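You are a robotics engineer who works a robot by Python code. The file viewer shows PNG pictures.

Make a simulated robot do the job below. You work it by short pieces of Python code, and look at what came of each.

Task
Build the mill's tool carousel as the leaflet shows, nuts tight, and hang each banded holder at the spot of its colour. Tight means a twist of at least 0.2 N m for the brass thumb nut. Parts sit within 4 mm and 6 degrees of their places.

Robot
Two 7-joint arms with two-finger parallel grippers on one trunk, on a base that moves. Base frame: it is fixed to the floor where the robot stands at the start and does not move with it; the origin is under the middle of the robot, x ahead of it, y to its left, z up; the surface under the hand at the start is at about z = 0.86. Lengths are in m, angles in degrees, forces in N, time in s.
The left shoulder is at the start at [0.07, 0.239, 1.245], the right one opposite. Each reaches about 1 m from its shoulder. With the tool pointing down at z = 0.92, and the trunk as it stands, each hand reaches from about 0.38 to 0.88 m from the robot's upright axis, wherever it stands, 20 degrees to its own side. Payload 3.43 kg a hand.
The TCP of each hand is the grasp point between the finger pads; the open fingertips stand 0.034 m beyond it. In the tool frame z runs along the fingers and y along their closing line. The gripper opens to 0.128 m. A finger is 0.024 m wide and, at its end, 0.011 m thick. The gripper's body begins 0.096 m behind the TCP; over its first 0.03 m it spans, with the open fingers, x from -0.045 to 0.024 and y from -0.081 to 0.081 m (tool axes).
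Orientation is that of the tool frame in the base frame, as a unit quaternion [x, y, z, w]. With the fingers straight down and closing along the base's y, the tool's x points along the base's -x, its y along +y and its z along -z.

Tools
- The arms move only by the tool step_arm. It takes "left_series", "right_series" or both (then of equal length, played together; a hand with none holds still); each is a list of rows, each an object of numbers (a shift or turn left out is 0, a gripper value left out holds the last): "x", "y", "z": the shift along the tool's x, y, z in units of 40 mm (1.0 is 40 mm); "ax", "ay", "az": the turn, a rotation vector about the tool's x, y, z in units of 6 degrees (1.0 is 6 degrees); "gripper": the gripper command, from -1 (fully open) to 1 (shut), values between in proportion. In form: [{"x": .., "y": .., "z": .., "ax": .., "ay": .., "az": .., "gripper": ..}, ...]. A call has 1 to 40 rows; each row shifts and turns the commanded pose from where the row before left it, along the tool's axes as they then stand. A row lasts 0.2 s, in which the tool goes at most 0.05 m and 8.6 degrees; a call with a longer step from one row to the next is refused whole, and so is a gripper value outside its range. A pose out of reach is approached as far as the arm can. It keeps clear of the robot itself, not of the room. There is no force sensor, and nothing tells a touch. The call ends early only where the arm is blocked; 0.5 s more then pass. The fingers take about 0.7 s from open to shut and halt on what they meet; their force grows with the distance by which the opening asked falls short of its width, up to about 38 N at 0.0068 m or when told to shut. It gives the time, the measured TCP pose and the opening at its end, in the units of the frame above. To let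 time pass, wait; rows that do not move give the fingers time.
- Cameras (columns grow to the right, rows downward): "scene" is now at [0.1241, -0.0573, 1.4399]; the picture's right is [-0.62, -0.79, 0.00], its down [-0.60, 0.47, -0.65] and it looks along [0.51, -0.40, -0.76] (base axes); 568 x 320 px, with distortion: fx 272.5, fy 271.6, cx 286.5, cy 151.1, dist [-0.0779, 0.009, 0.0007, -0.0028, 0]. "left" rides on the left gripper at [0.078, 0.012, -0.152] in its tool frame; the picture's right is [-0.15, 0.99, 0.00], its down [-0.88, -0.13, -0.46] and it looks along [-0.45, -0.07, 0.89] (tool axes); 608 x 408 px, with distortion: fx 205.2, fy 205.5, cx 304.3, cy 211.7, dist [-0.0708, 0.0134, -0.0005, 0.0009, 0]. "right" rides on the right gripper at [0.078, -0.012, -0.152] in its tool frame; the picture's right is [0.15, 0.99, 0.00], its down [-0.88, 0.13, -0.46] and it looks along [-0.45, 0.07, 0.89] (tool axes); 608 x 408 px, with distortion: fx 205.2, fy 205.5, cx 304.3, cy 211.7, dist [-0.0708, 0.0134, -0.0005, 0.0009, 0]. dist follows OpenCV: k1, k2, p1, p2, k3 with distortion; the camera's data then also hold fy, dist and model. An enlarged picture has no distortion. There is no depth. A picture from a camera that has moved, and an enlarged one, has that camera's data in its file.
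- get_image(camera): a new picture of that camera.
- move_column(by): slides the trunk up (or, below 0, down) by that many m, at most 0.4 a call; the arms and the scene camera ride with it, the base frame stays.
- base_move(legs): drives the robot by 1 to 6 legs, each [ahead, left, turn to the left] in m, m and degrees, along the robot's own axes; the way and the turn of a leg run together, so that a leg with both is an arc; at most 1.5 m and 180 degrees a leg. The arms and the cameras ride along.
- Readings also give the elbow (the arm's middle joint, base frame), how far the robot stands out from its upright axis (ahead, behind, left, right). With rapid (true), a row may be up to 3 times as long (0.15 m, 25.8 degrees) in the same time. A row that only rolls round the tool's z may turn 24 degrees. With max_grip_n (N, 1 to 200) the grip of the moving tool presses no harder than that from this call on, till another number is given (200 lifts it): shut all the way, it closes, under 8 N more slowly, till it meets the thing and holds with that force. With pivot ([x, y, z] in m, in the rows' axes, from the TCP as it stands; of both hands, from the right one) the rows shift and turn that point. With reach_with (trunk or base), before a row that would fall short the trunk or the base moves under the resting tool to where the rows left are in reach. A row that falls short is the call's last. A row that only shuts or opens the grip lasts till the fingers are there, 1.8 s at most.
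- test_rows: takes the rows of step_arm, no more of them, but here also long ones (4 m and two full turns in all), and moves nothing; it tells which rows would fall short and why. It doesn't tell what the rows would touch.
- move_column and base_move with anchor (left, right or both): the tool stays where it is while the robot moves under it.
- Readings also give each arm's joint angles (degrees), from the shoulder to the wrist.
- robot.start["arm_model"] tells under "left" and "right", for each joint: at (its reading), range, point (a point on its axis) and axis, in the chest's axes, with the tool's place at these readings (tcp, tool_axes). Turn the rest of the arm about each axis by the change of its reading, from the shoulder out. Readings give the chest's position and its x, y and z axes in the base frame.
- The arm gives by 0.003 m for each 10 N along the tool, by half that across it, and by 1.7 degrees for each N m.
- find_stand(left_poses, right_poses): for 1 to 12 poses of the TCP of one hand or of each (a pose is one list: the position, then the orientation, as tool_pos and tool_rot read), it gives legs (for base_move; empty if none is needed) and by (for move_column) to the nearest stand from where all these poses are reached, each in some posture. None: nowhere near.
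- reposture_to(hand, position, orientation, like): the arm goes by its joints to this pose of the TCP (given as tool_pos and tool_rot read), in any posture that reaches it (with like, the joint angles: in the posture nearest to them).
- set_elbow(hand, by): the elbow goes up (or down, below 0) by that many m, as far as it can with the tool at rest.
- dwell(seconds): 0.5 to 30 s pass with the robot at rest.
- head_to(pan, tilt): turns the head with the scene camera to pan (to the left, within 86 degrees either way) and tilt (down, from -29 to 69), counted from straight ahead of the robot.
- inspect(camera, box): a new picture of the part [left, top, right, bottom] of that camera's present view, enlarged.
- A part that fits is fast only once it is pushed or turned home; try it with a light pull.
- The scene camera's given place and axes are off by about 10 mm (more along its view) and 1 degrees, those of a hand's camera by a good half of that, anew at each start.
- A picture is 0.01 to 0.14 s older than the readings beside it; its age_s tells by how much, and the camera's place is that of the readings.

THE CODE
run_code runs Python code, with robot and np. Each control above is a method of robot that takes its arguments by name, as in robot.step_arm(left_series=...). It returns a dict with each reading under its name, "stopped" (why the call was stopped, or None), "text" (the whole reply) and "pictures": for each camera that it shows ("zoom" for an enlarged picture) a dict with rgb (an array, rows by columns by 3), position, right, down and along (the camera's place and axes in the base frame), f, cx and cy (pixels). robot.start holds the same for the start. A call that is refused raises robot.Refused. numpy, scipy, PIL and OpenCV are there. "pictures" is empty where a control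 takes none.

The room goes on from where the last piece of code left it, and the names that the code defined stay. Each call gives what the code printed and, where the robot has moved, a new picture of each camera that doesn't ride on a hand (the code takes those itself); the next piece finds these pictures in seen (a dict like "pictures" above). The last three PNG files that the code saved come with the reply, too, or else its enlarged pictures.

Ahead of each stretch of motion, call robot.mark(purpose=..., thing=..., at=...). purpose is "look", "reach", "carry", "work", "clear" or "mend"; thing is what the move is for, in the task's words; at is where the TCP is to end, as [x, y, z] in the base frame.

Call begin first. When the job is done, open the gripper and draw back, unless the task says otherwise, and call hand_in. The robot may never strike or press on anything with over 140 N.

Request:
begin()

```text
The code runs in /workdir/runs/start0.
clock: 0.0
left_tool_pos: [0.6237, -0.0873, 1.1499]
left_tool_rot: [-0.002, 1.0, 0.002, -0.001]
left_gripper_width: 0.1281
left_joint angles: [91.1, -0.4, -67.3, 73.9, 84.3, -112.0, 73.5]
left_elbow: [0.5008, 0.2076, 1.2648]
right_tool_pos: [0.4016, -0.4356, 1.2078]
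right_tool_rot: [0.0, 1.0, 0.0, -0.001]
right_gripper_width: 0.128
right_joint angles: [106.9, 77.1, -72.9, 123.0, -67.1, 115.3, -128.3]
right_elbow: [0.1898, -0.6498, 1.2912]
trunk travel left (down, up): [-0.725, 0.215]
robot x, y, heading: [0.0019, 0.0035, -0.2]
stands out: [0.673, 0.299, 0.305, 0.73]
chest position: [0.005, -0.0041, 1.2441]
chest axes: [[1.0, 0.0, -0.0038], [0.0, 1.0, 0.0022], [0.0038, -0.0022, 1.0]]
head pan, tilt: [-38.2, 49.3]
at 0 s; pictures: scene
```

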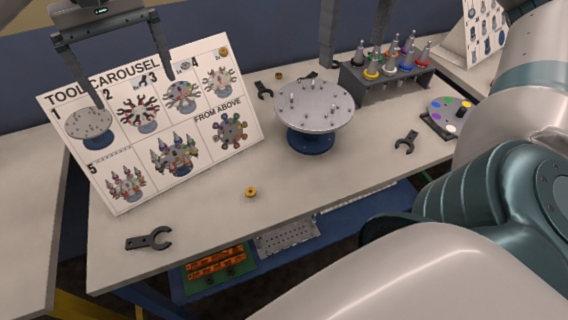

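```python
from PIL import Image
import cv2, json
def save(p,name,scale=1):
    im=Image.fromarray(np.asarray(p['rgb']).astype(np.uint8))
    if scale!=1: im=im.resize((int(im.width*scale),int(im.height*scale)),Image.LANCZOS)
    im.save(name)
print(robot.start.keys())
for k,v in robot.start.items():
    if k!='pictures': print(k,v)
r=robot.inspect(camera='scene',box=[30,25,270,220])
print(r['text'])
p=r['pictures']['zoom']; print({k:(v if k!='rgb' else v.shape) for k,v in p.items()})
save(p,'a.png')
r=robot.get_image(camera='left'); save(r['pictures']['left'],'b.png',2)
r=robot.get_image(camera='right'); save(r['pictures']['right'],'c.png',2)
```

```text
dict_keys(['stopped', 'text', 'clock', 'left_tool_pos', 'left_tool_rot', 'left_gripper_width', 'left_joint angles', 'left_elbow', 'right_tool_pos', 'right_tool_rot', 'right_gripper_width', 'right_joint angles', 'right_elbow', 'trunk travel left (down, up)', 'robot x, y, heading', 'stands out', 'chest position', 'chest axes', 'head pan, tilt', 'pictures', 'arm_model'])
stopped None
text clock: 0.0
left_tool_pos: [0.6237, -0.0873, 1.1499]
left_tool_rot: [-0.002, 1.0, 0.002, -0.001]
left_gripper_width: 0.1281
left_joint angles: [91.1, -0.4, -67.3, 73.9, 84.3, -112.0, 73.5]
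left_elbow: [0.5008, 0.2076, 1.2648]
right_tool_pos: [0.4016, -0.4356, 1.2078]
right_tool_rot: [0.0, 1.0, 0.0, -0.001]
right_gripper_width: 0.128
right_joint angles: [106.9, 77.1, -72.9, 123.0, -67.1, 115.3, -128.3]
right_elbow: [0.1898, -0.6498, 1.2912]
trunk travel left (down, up): [-0.725, 0.215]
robot x, y, heading: [0.0019, 0.0035, -0.2]
stands out: [0.673, 0.299, 0.305, 0.73]
chest position: [0.005, -0.0041, 1.2441]
chest axes: [[1.0, 0.0, -0.0038], [0.0, 1.0, 0.0022], [0.0038, -0.0022, 1.0]]
head pan, tilt: [-38.2, 49.3]
clock 0.0
left_tool_pos [0.6237, -0.0873, 1.1499]
left_tool_rot [-0.002, 1.0, 0.002, -0.001]
left_gripper_width 0.1281
left_joint angles [91.1, -0.4, -67.3, 73.9, 84.3, -112.0, 73.5]
left_elbow [0.5008, 0.2076, 1.2648]
right_tool_pos [0.4016, -0.4356, 1.2078]
right_tool_rot [0.0, 1.0, 0.0, -0.001]
right_gripper_width 0.128
right_joint angles [106.9, 77.1, -72.9, 123.0, -67.1, 115.3, -128.3]
right_elbow [0.1898, -0.6498, 1.2912]
trunk travel left (down, up) [-0.725, 0.215]
robot x, y, heading [0.0019, 0.0035, -0.2]
stands out [0.673, 0.299, 0.305, 0.73]
chest position [0.005, -0.0041, 1.2441]
chest axes [[1.0, 0.0, -0.0038], [0.0, 1.0, 0.0022], [0.0038, -0.0022, 1.0]]
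head pan, tilt [-38.2, 49.3]
arm_model {'left': {'at': [91.06, -0.37, -67.25, 73.91, 84.34, -112.02, 73.45], 'range': [[-66.0, 170.0], [-23.0, 147.0], [-147.0, 147.0], [2.0, 144.0], [-164.0, 164.0], [-115.0, 115.0], [-172.0, 172.0]], 'point': [[0.0653, 0.166, 0.0002], [0.0653, 0.2422, 0.0001], [0.1938, 0.2413, 0.0029], [0.4931, 0.2093, 0.0223], [0.5529, 0.1219, 0.0603], [0.6131, -0.0811, 0.1472], [0.6135, -0.0813, 0.0922]], 'axis': [[0.0, -1.0, 0.0022], [-0.0222, 0.0022, 0.9998], [-0.9997, 0.0065, -0.0223], [0.018, -0.3887, -0.9212], [-0.2629, 0.8871, -0.3794], [-0.9582, -0.2862, -0.005], [-0.0062, 0.0032, 1.0]], 'slides': [False, False, False, False, False, False, False], 'tcp': [0.6146, -0.0819, -0.0888], 'tool_axes': [[-1.0, -0.0014, -0.0062], [-0.0014, 1.0, -0.0032], [0.0062, -0.0032, -1.0]]}, 'right': {'at': [106.92, 77.09, -72.93, 122.99, -67.06, 115.28, -128.32], 'range': [[-66.0, 170.0], [-23.0, 147.0], [-147.0, 147.0], [2.0, 144.0], [-164.0, 164.0], [-115.0, 115.0], [-172.0, 172.0]], 'point': [[0.0653, -0.1606, 0.001], [0.0653, -0.2367, 0.0011], [0.0928, -0.362, 0.0099], [0.183, -0.6472, 0.0484], [0.2633, -0.5935, 0.1062], [0.391, -0.4308, 0.2042], [0.3914, -0.431, 0.1492]], 'axis': [[0.0, -1.0, 0.0022], [0.2947, -0.0021, -0.9556], [0.2135, -0.9746, 0.068], [-0.5551, -0.0638, 0.8294], [0.558, 0.7109, 0.4281], [-0.7845, 0.6201, -0.0073], [0.0065, -0.0036, -1.0]], 'slides': [False, False, False, False, False, False, False], 'tcp': [0.3925, -0.4316, -0.0318], 'tool_axes': [[-1.0, 0.0001, -0.0065], [0.0001, 1.0, -0.0036], [0.0065, -0.0036, -1.0]]}}
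1.51 times; it has an f, cx and cy of its own
{'position': array([ 0.1241, -0.0573,  1.4399]), 'right': array([-6.188e-01, -7.855e-01,  6.000e-04]), 'down': array([-0.5982,  0.4707, -0.6486]), 'along': array([ 0.5092, -0.4017, -0.7611]), 'f': 410.4, 'cx': 505.7, 'cy': 207.6, 'age_s': 0.039, 'rgb': (319, 568, 3)}
at 0 s; pictures: a.png, b.png, c.png
```

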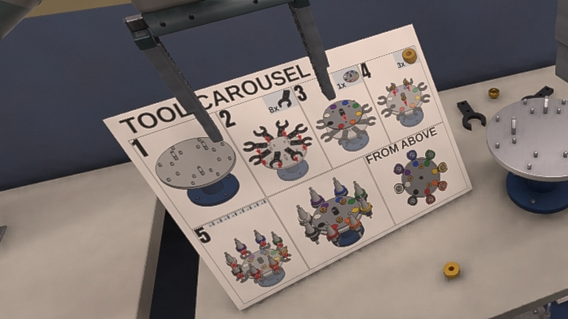

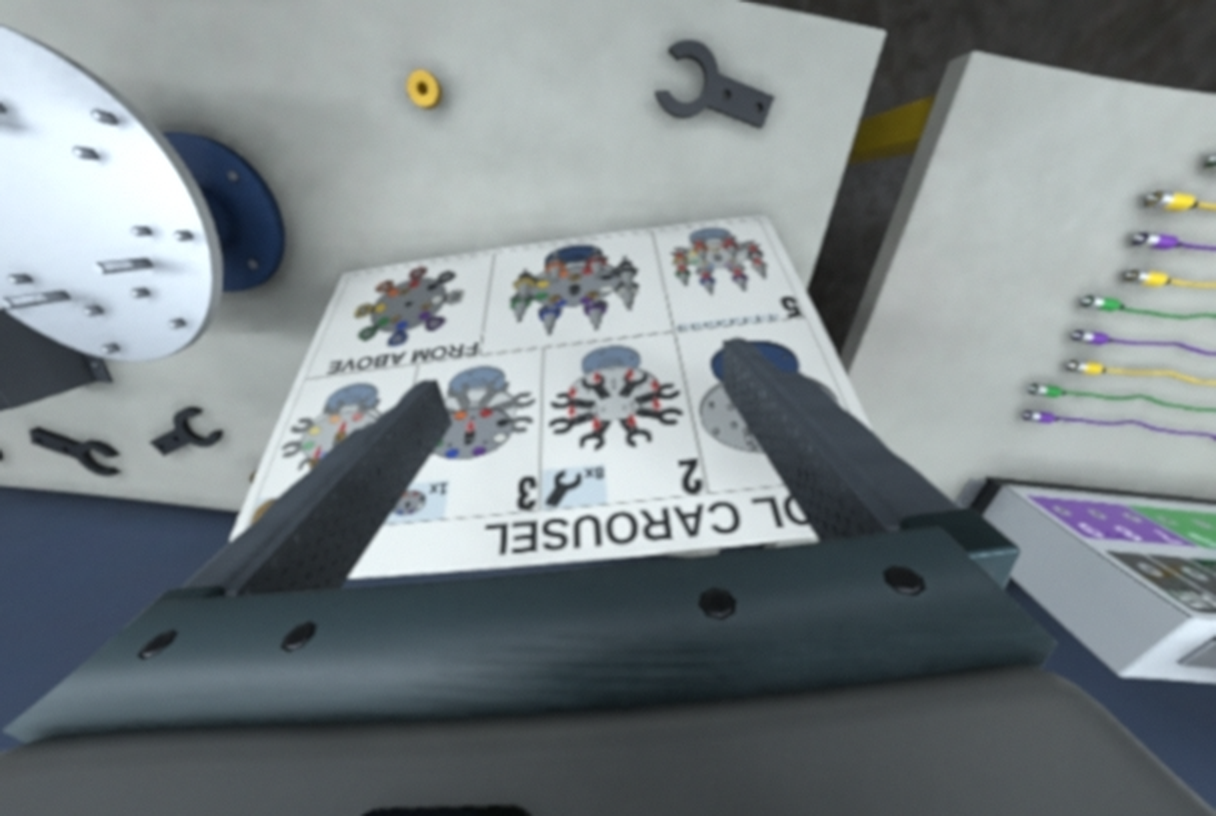

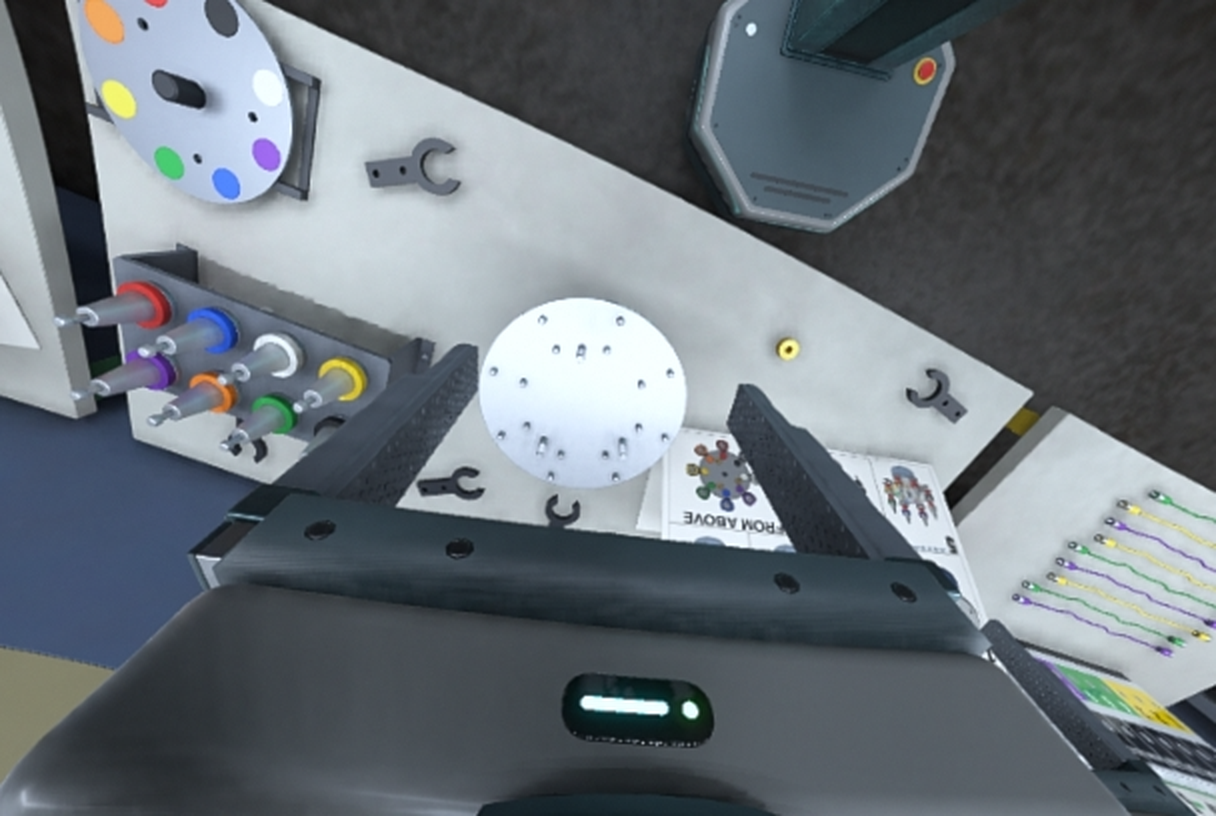

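```python
def zoom(cam,box,name=None,scale=2):
    r=robot.inspect(camera=cam,box=list(map(int,box)))
    p=r['pictures']['zoom']
    if name: save(p,name,scale)
    return p
zoom('scene',[40,80,170,155],'a.png')
zoom('scene',[140,35,260,120],'b.png')
zoom('scene',[80,110,260,215],'c.png')
```

```text
at 0 s; pictures: a.png, b.png, c.png
```

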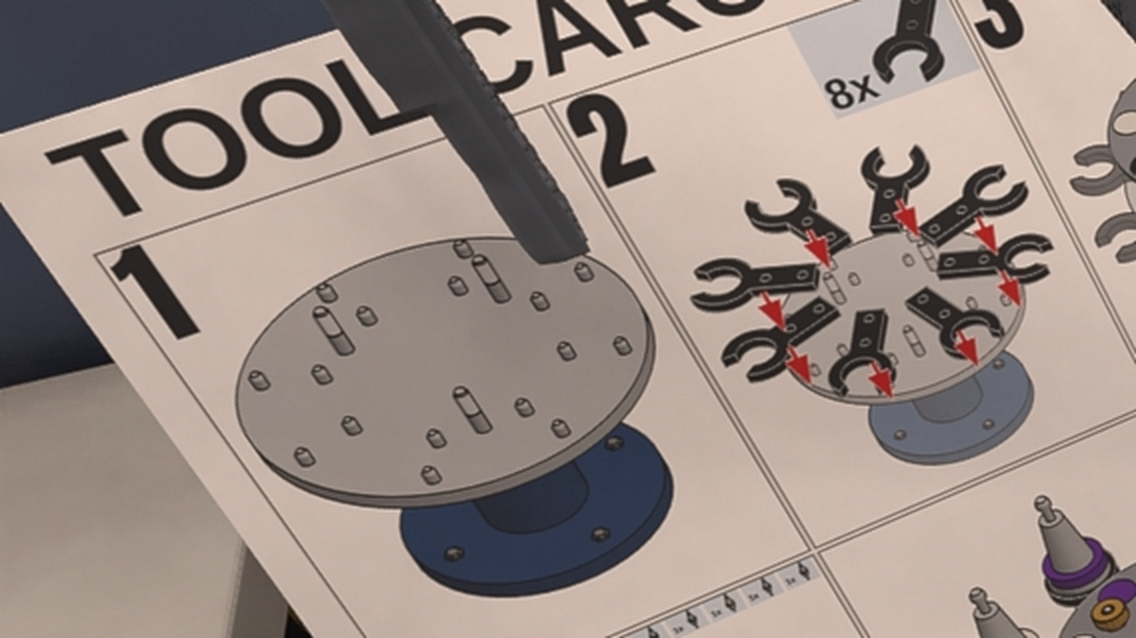

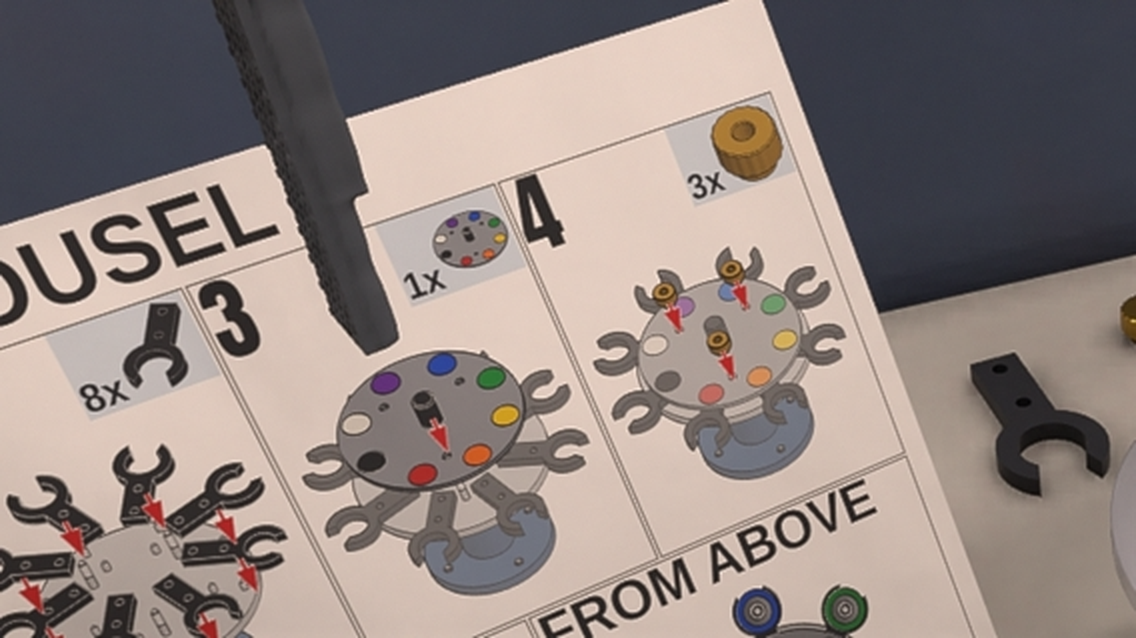

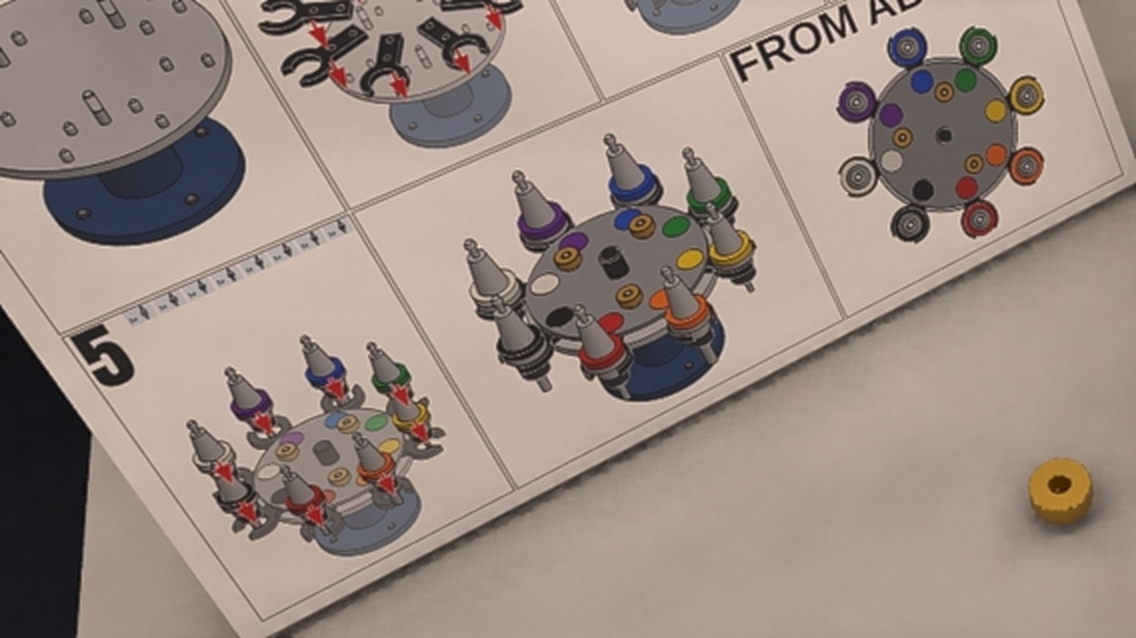

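```python
zoom('scene',[245,55,375,160],'a.png')
zoom('scene',[330,20,450,110],'b.png')
zoom('scene',[380,80,490,165],'c.png')
```

```text
at 0 s; pictures: a.png, b.png, c.png
```

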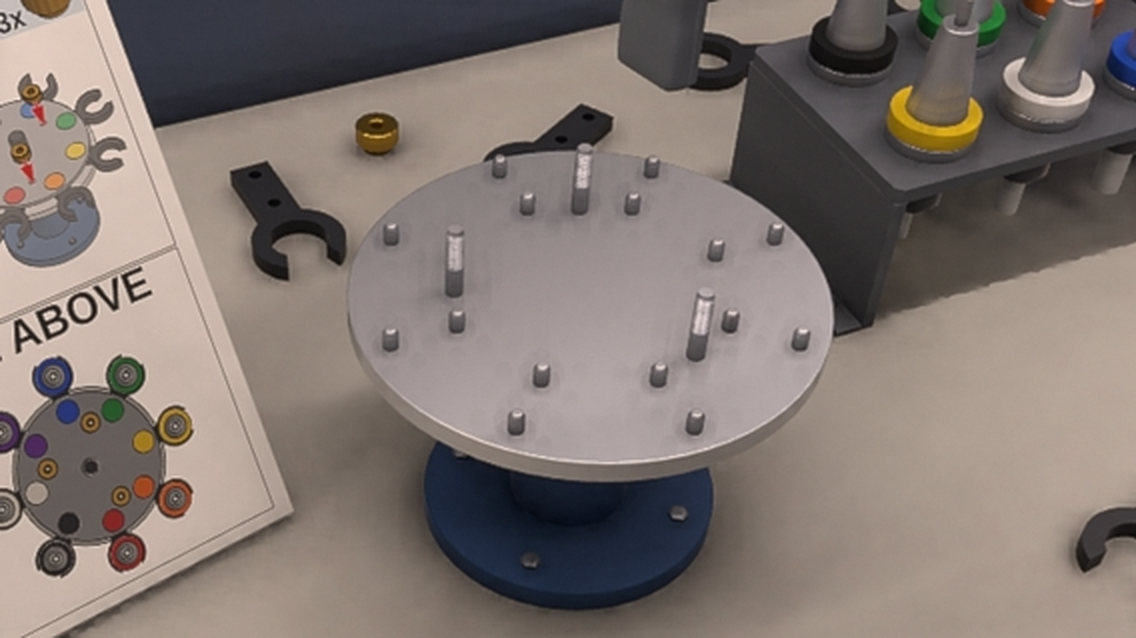

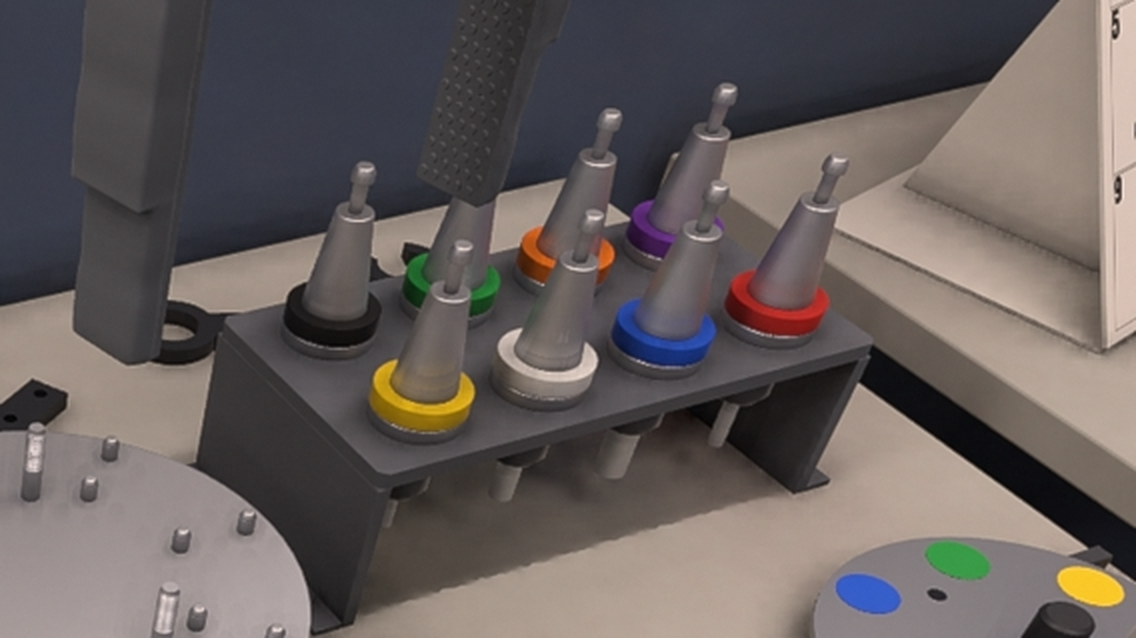

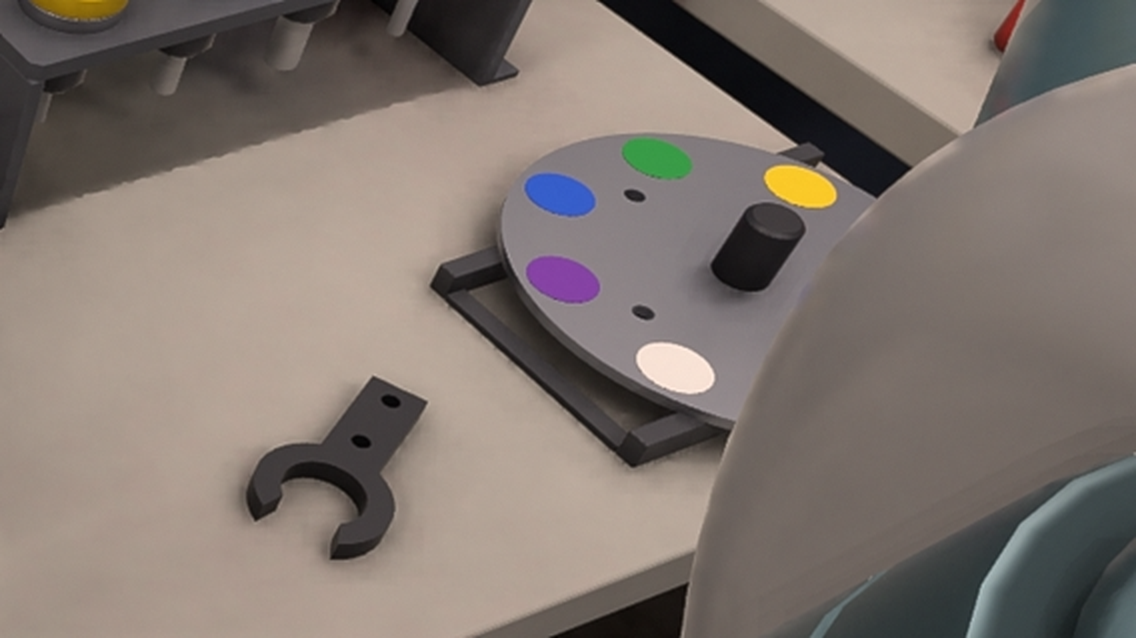

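```python
zoom('right',[215,135,365,275],'a.png')
zoom('right',[20,110,230,260],'b.png')
zoom('right',[20,0,250,120],'c.png')
```

```text
at 0 s; pictures: a.png, b.png, c.png
```

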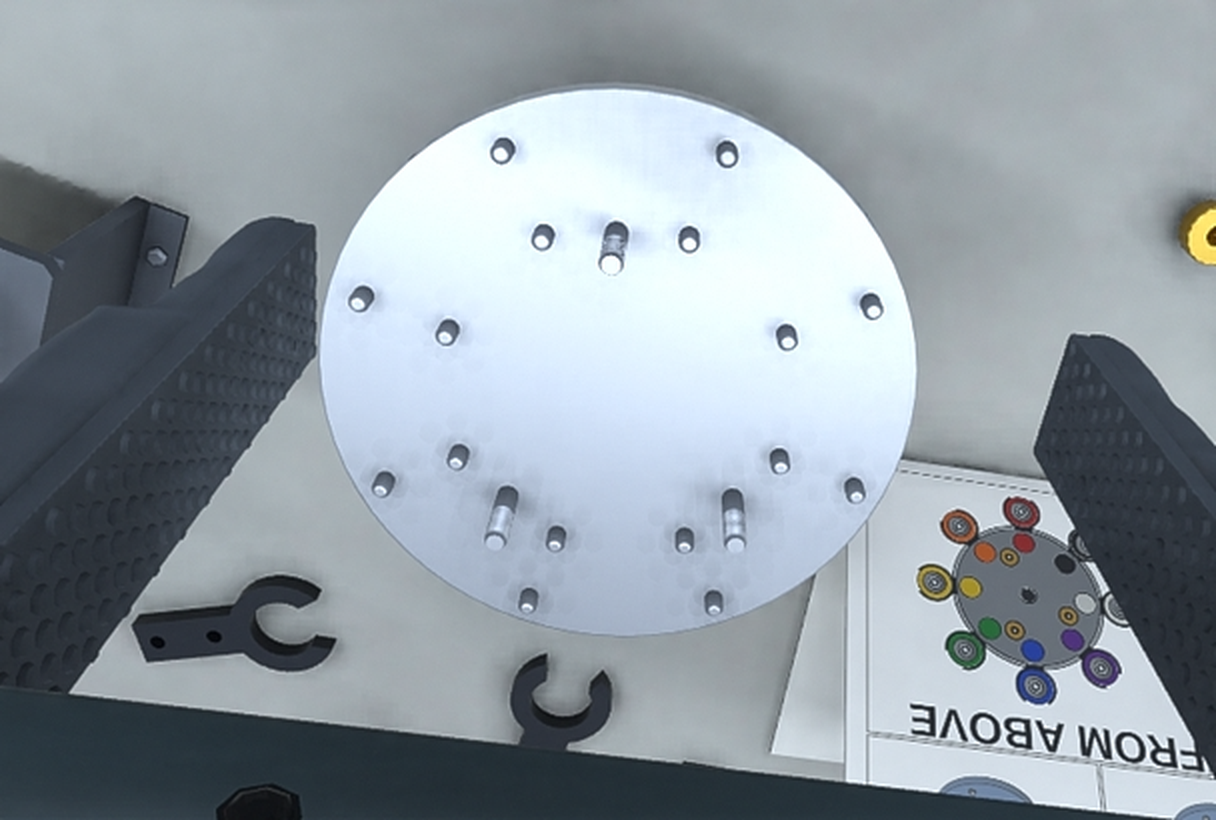

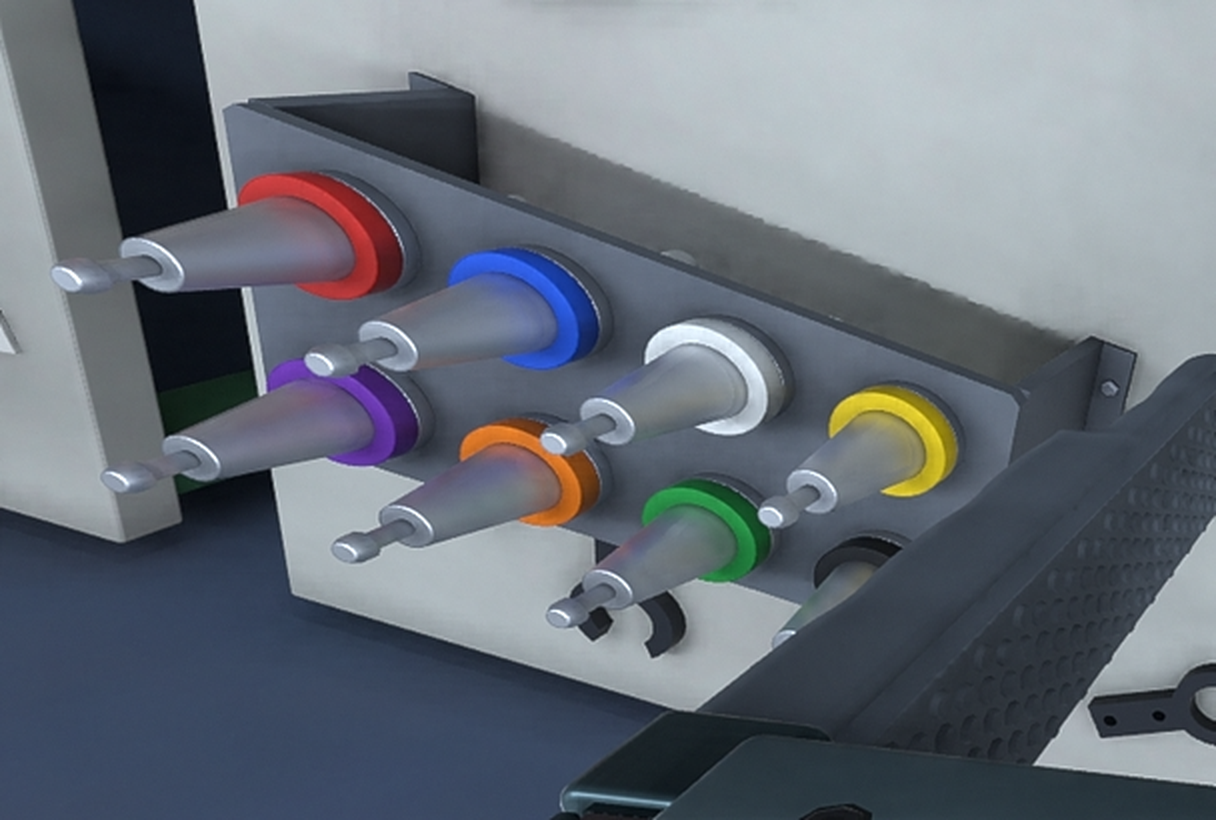

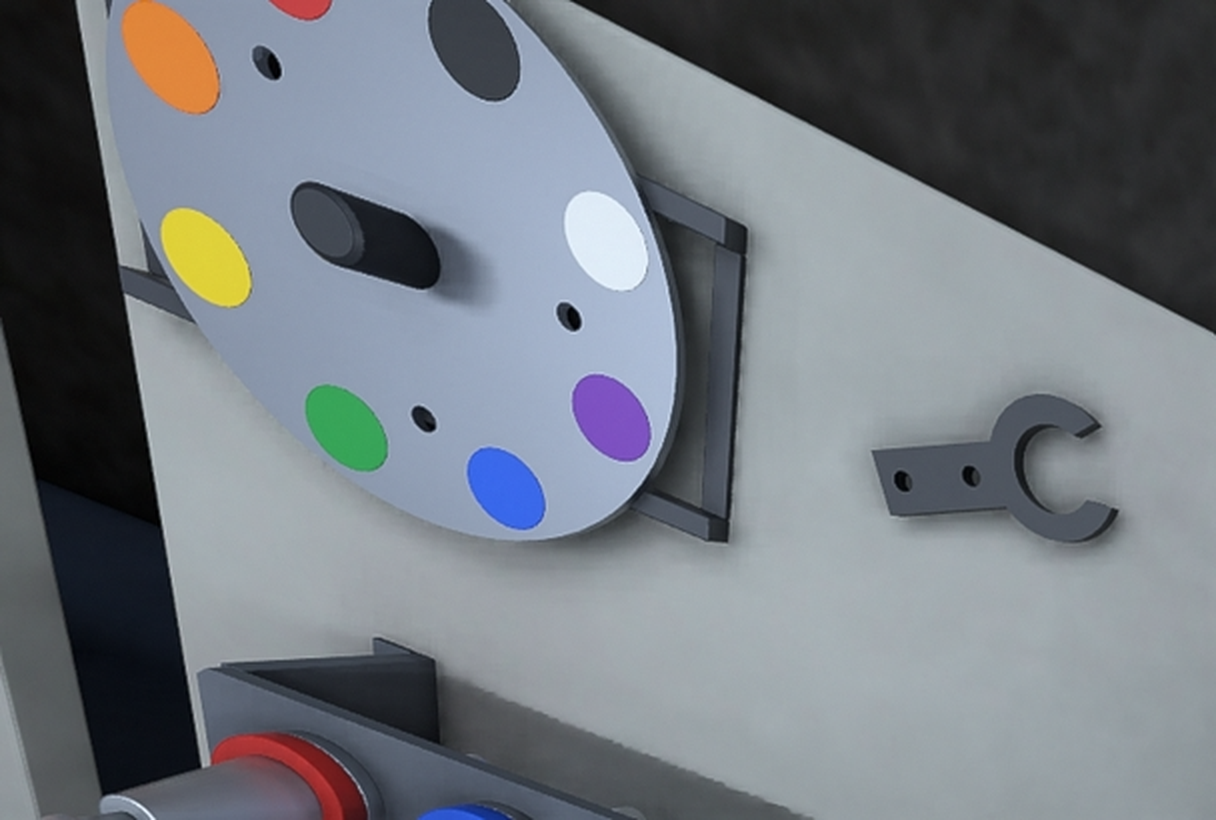

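```python
zoom('left',[0,170,150,270],'a.png')
zoom('left',[0,0,160,190],'b.png')
zoom('left',[300,10,420,80],'c.png')
```

```text
at 0 s; pictures: a.png, b.png, c.png
```

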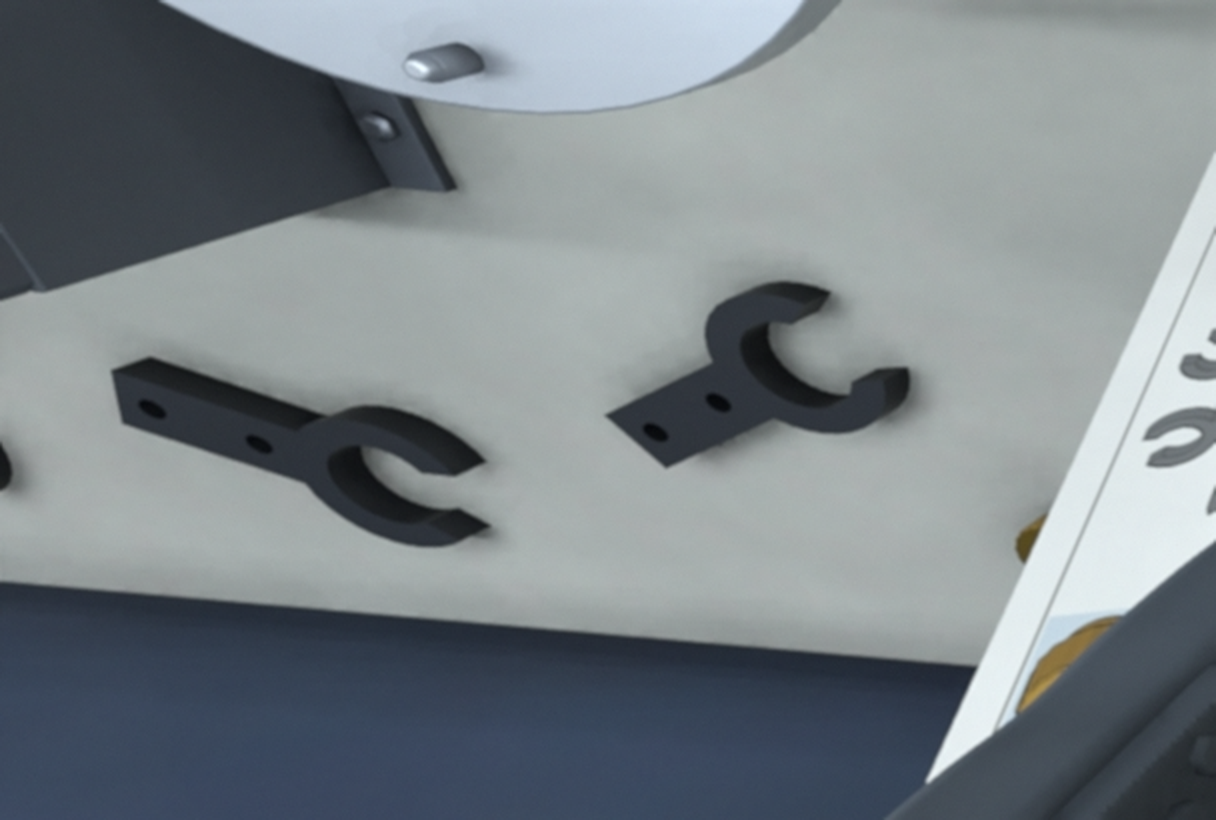

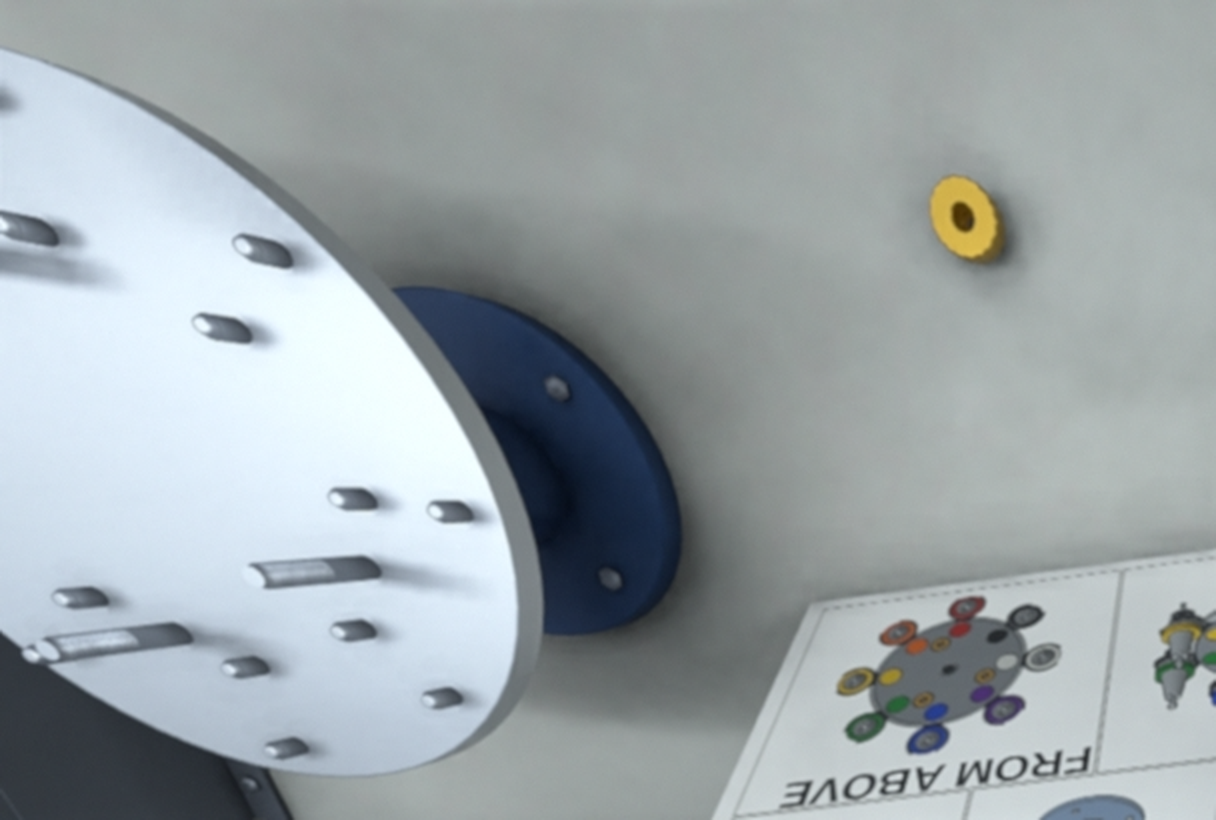

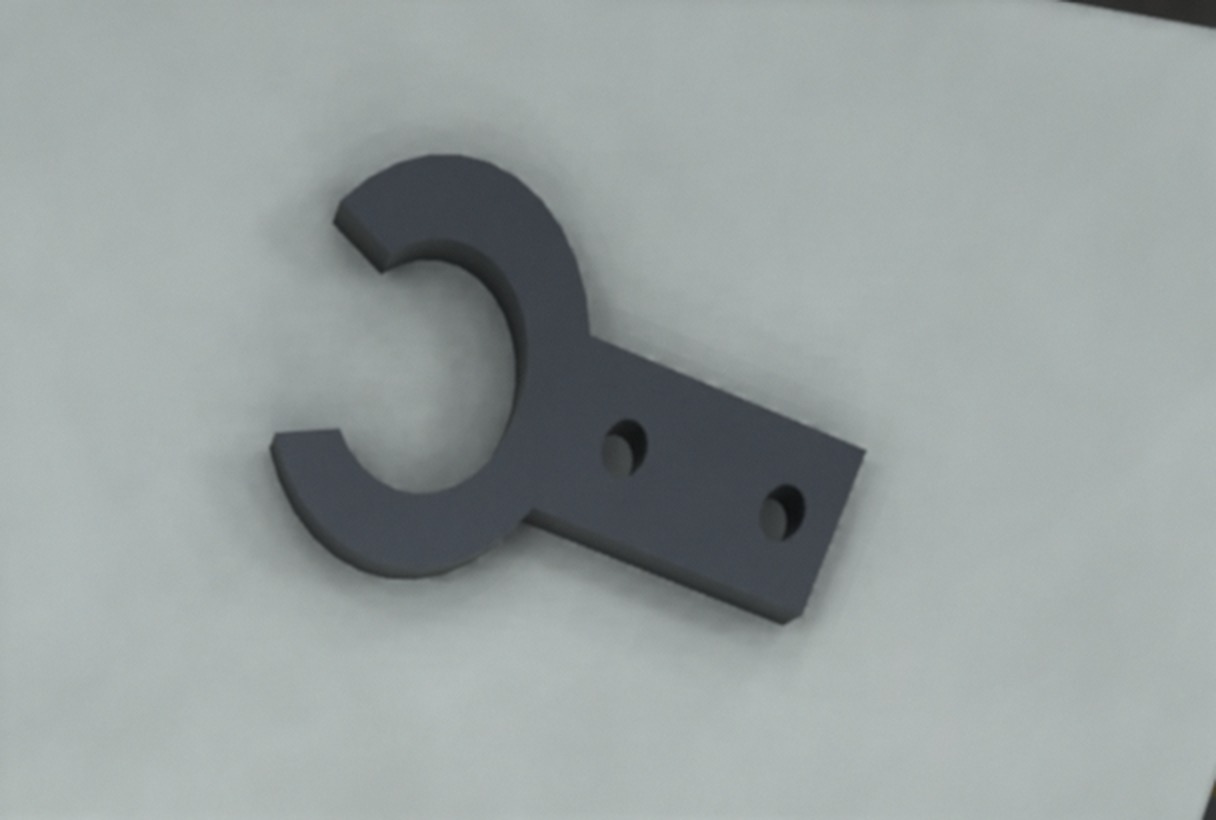

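```python
from scipy.spatial.transform import Rotation as Rot
from scipy.optimize import least_squares
np.set_printoptions(precision=4,suppress=True,linewidth=160)
def camR(p):
    R=np.stack([p['right'],p['down'],p['along']],1).astype(float)
    U,S,Vt=np.linalg.svd(R); return U@Vt
def Kd(p):
    K=np.array([[p['f'],0,p['cx']],[0,p.get('fy',p['f']),p['cy']],[0,0,1.]])
    d=np.array(p.get('dist',[0,0,0,0,0]),float)
    return K,d
def ray(p,uv):
    K,d=Kd(p); uv=np.asarray(uv,float).reshape(-1,1,2)
    n=cv2.undistortPointsIter(uv,K,d,None,None,(3,50,1e-9)).reshape(-1,2)
    v=np.c_[n,np.ones(len(n))]@camR(p).T
    return v/np.linalg.norm(v,axis=1,keepdims=True)
def proj(p,X):
    K,d=Kd(p); X=np.asarray(X,float).reshape(-1,3)
    c=(X-p['position'])@camR(p)
    x=c[:,0]/c[:,2]; y=c[:,1]/c[:,2]; r2=x*x+y*y
    k1,k2,p1,p2,k3=d
    rad=1+k1*r2+k2*r2**2+k3*r2**3
    xd=x*rad+2*p1*x*y+p2*(r2+2*x*x); yd=y*rad+p1*(r2+2*y*y)+2*p2*x*y
    o=np.c_[K[0,0]*xd+K[0,2],K[1,1]*yd+K[1,2]]
    o[c[:,2]<=0.01]=-1e4
    return o
def onz(p,uv,z):
    v=ray(p,uv); t=(z-p['position'][2])/v[:,2]
    return p['position']+v*t[:,None]
def tri(obs):
    A=np.zeros((3,3)); b=np.zeros(3)
    for p,uv in obs:
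        v=ray(p,uv)[0]; M=np.eye(3)-np.outer(v,v); A+=M; b+=M@p['position']
    X=np.linalg.solve(A,b)
    res=[np.linalg.norm(np.cross(ray(p,uv)[0],X-p['position'])) for p,uv in obs]
    return X,np.array(res)
def ortho(p,z,x0,x1,y0,y1,s=0.001):
    # picture: up=+x, left=+y
    xs=np.arange(x1,x0,-s); ys=np.arange(y1,y0,-s)
    X,Y=np.meshgrid(xs,ys,indexing='ij')
    uv=proj(p,np.c_[X.ravel(),Y.ravel(),np.full(X.size,z)]).astype(np.float32)
    return cv2.remap(np.asarray(p['rgb']),uv[:,0].reshape(X.shape),uv[:,1].reshape(X.shape),cv2.INTER_CUBIC)
S0=robot.get_image(camera='scene')['pictures']['scene']
L0=robot.get_image(camera='left')['pictures']['left']
R0=robot.get_image(camera='right')['pictures']['right']
print({k:v for k,v in R0.items() if k!='rgb'})
print('nut',tri([(S0,(250.7,191)),(L0,(211.5,44)),(R0,(394,174.5))]))
print('bench corner',tri([(S0,(86,293)),(L0,(442.5,15.5)),(R0,(516.5,195))]))
def grid(im,x0,x1,y0,y1,s,step=0.1):
    im=im.copy()
    for x in np.arange(np.ceil(x0/step)*step,x1,step):
        r=int((x1-x)/s); cv2.line(im,(0,r),(im.shape[1],r),(255,0,0),1); cv2.putText(im,'%.2f'%x,(2,r-2),0,0.45,(255,255,0),1)
    for y in np.arange(np.ceil(y0/step)*step,y1,step):
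        c=int((y1-y)/s); cv2.line(im,(c,0),(c,im.shape[0]),(255,0,0),1); cv2.putText(im,'%.2f'%y,(c+2,12),0,0.45,(255,255,0),1)
    return im
for p,n in((S0,'a'),(R0,'b'),(L0,'c')):
    Image.fromarray(grid(ortho(p,0.86,-0.1,1.0,-1.1,0.3,0.00125),-0.1,1.0,-1.1,0.3,0.00125)).save(n+'.png')
```

```text
{'position': array([ 0.3248, -0.4489,  1.3584]), 'right': array([-0.1461,  0.9892,  0.001 ]), 'down': array([0.8805, 0.1296, 0.4559]), 'along': array([ 0.4509,  0.0675, -0.89  ]), 'f': 205.2, 'cx': 304.3, 'cy': 211.7, 'fy': 205.5, 'dist': array([-0.0708,  0.0134, -0.0005,  0.0009,  0.    ]), 'model': 'radial', 'age_s': 0.03}
nut (array([ 0.4326, -0.2102,  0.8984]), array([0.0119, 0.0074, 0.0097]))
bench corner (array([0.4412, 0.1684, 0.8766]), array([0.0146, 0.0066, 0.0136]))
at 0 s; pictures: a.png, b.png, c.png
```

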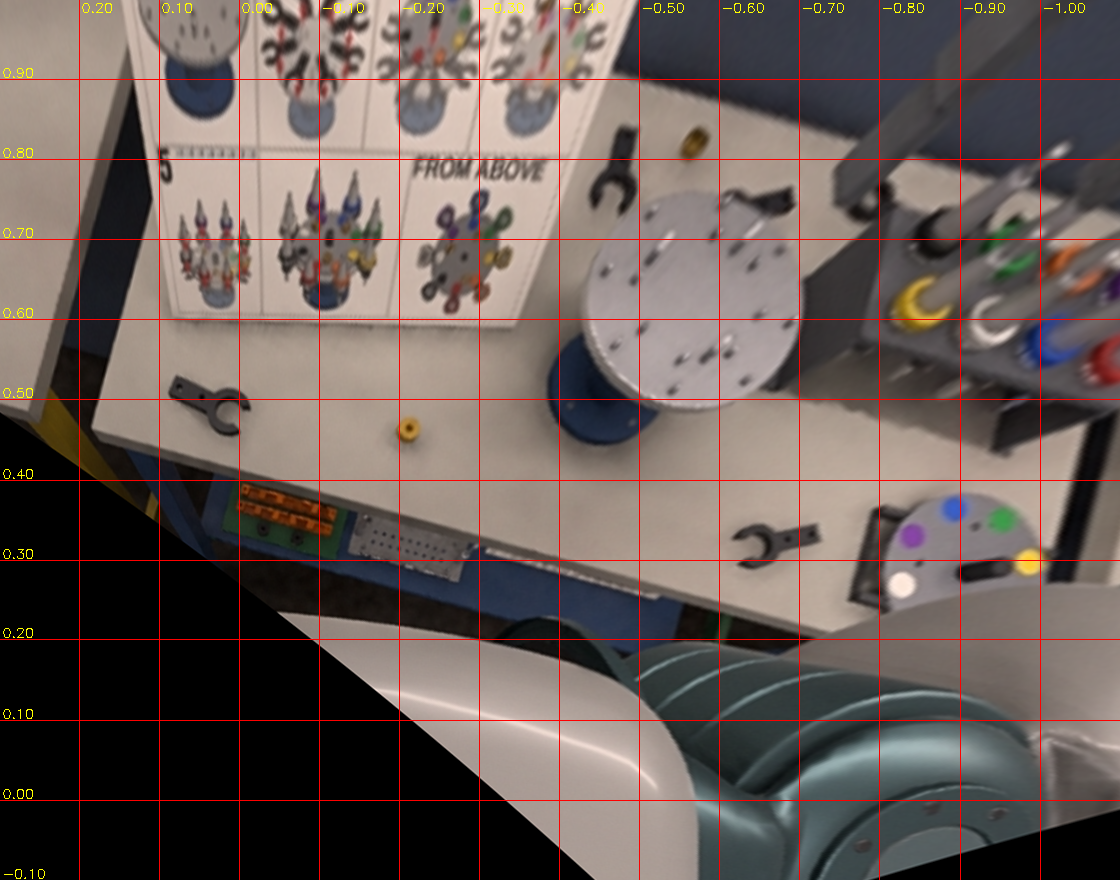

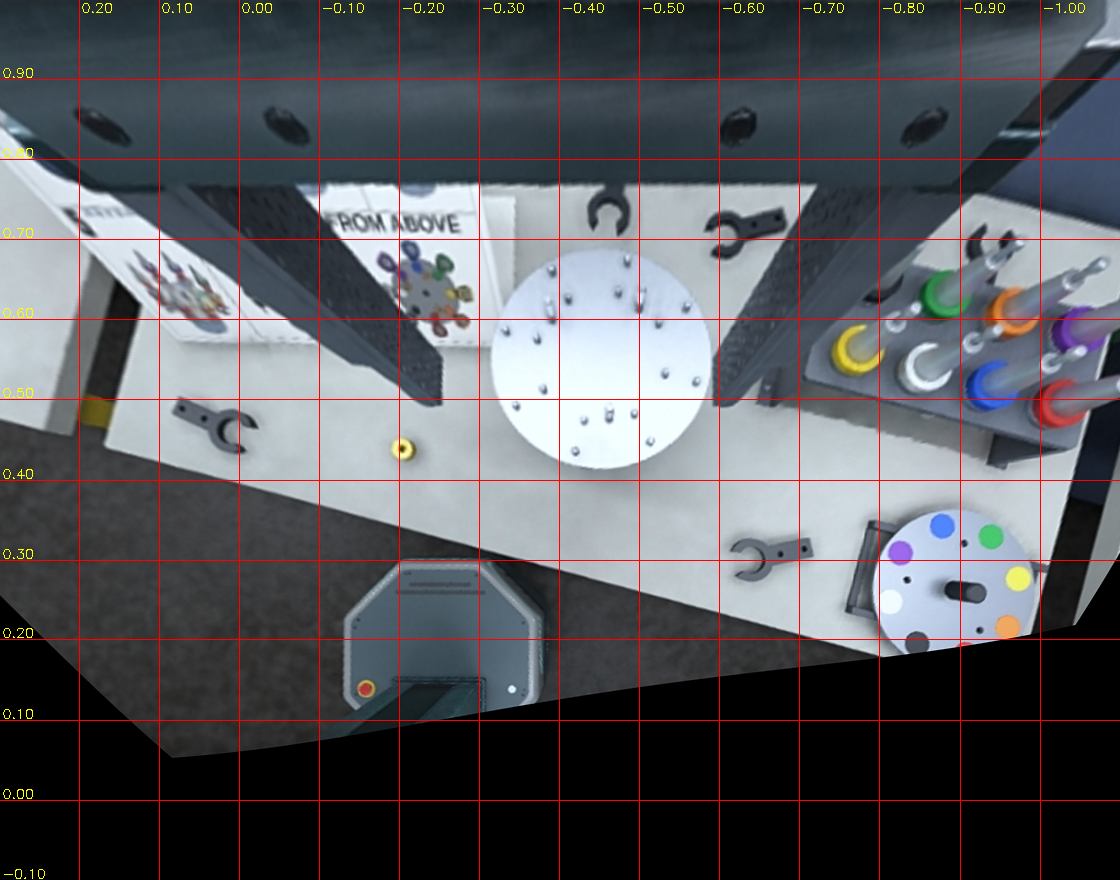

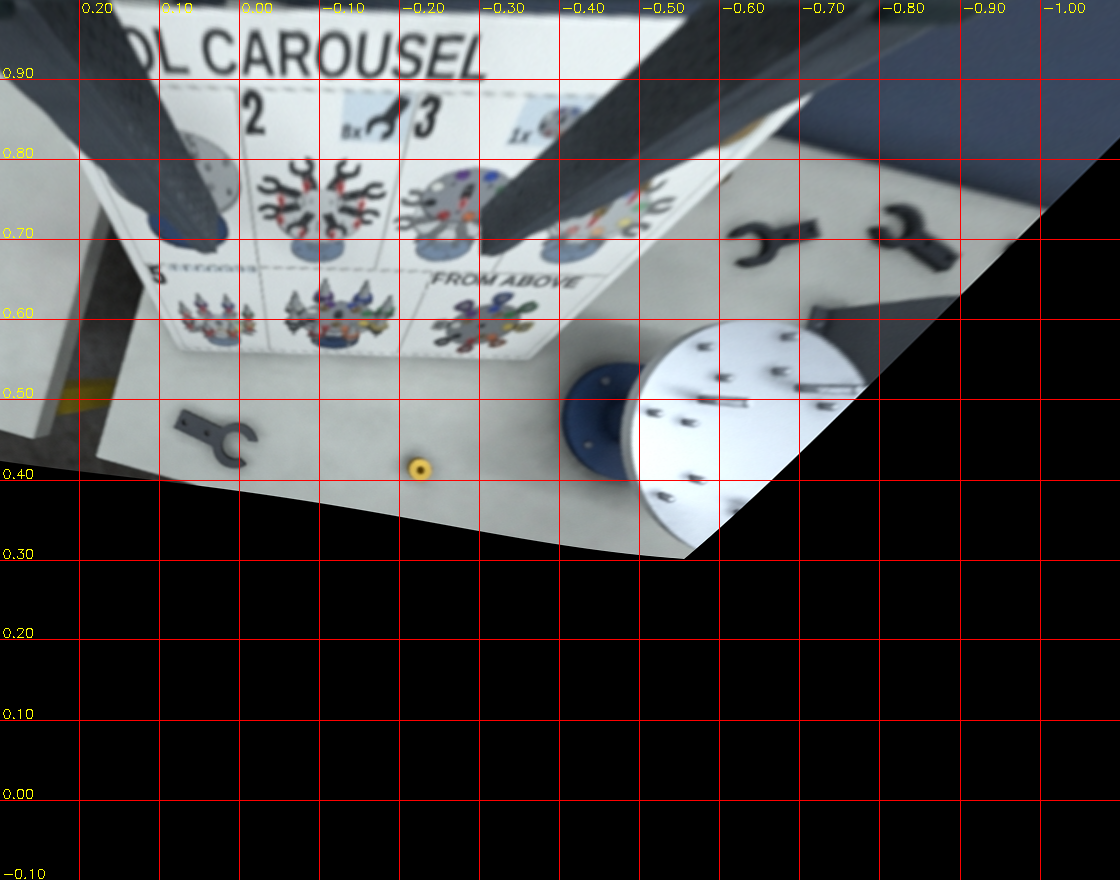

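```python
zoom('scene',[360,25,455,78],'a.png')
zoom('scene',[160,170,420,310],'b.png')
zoom('scene',[400,0,568,100],'c.png')
```

```text
at 0 s; pictures: a.png, b.png, c.png
```

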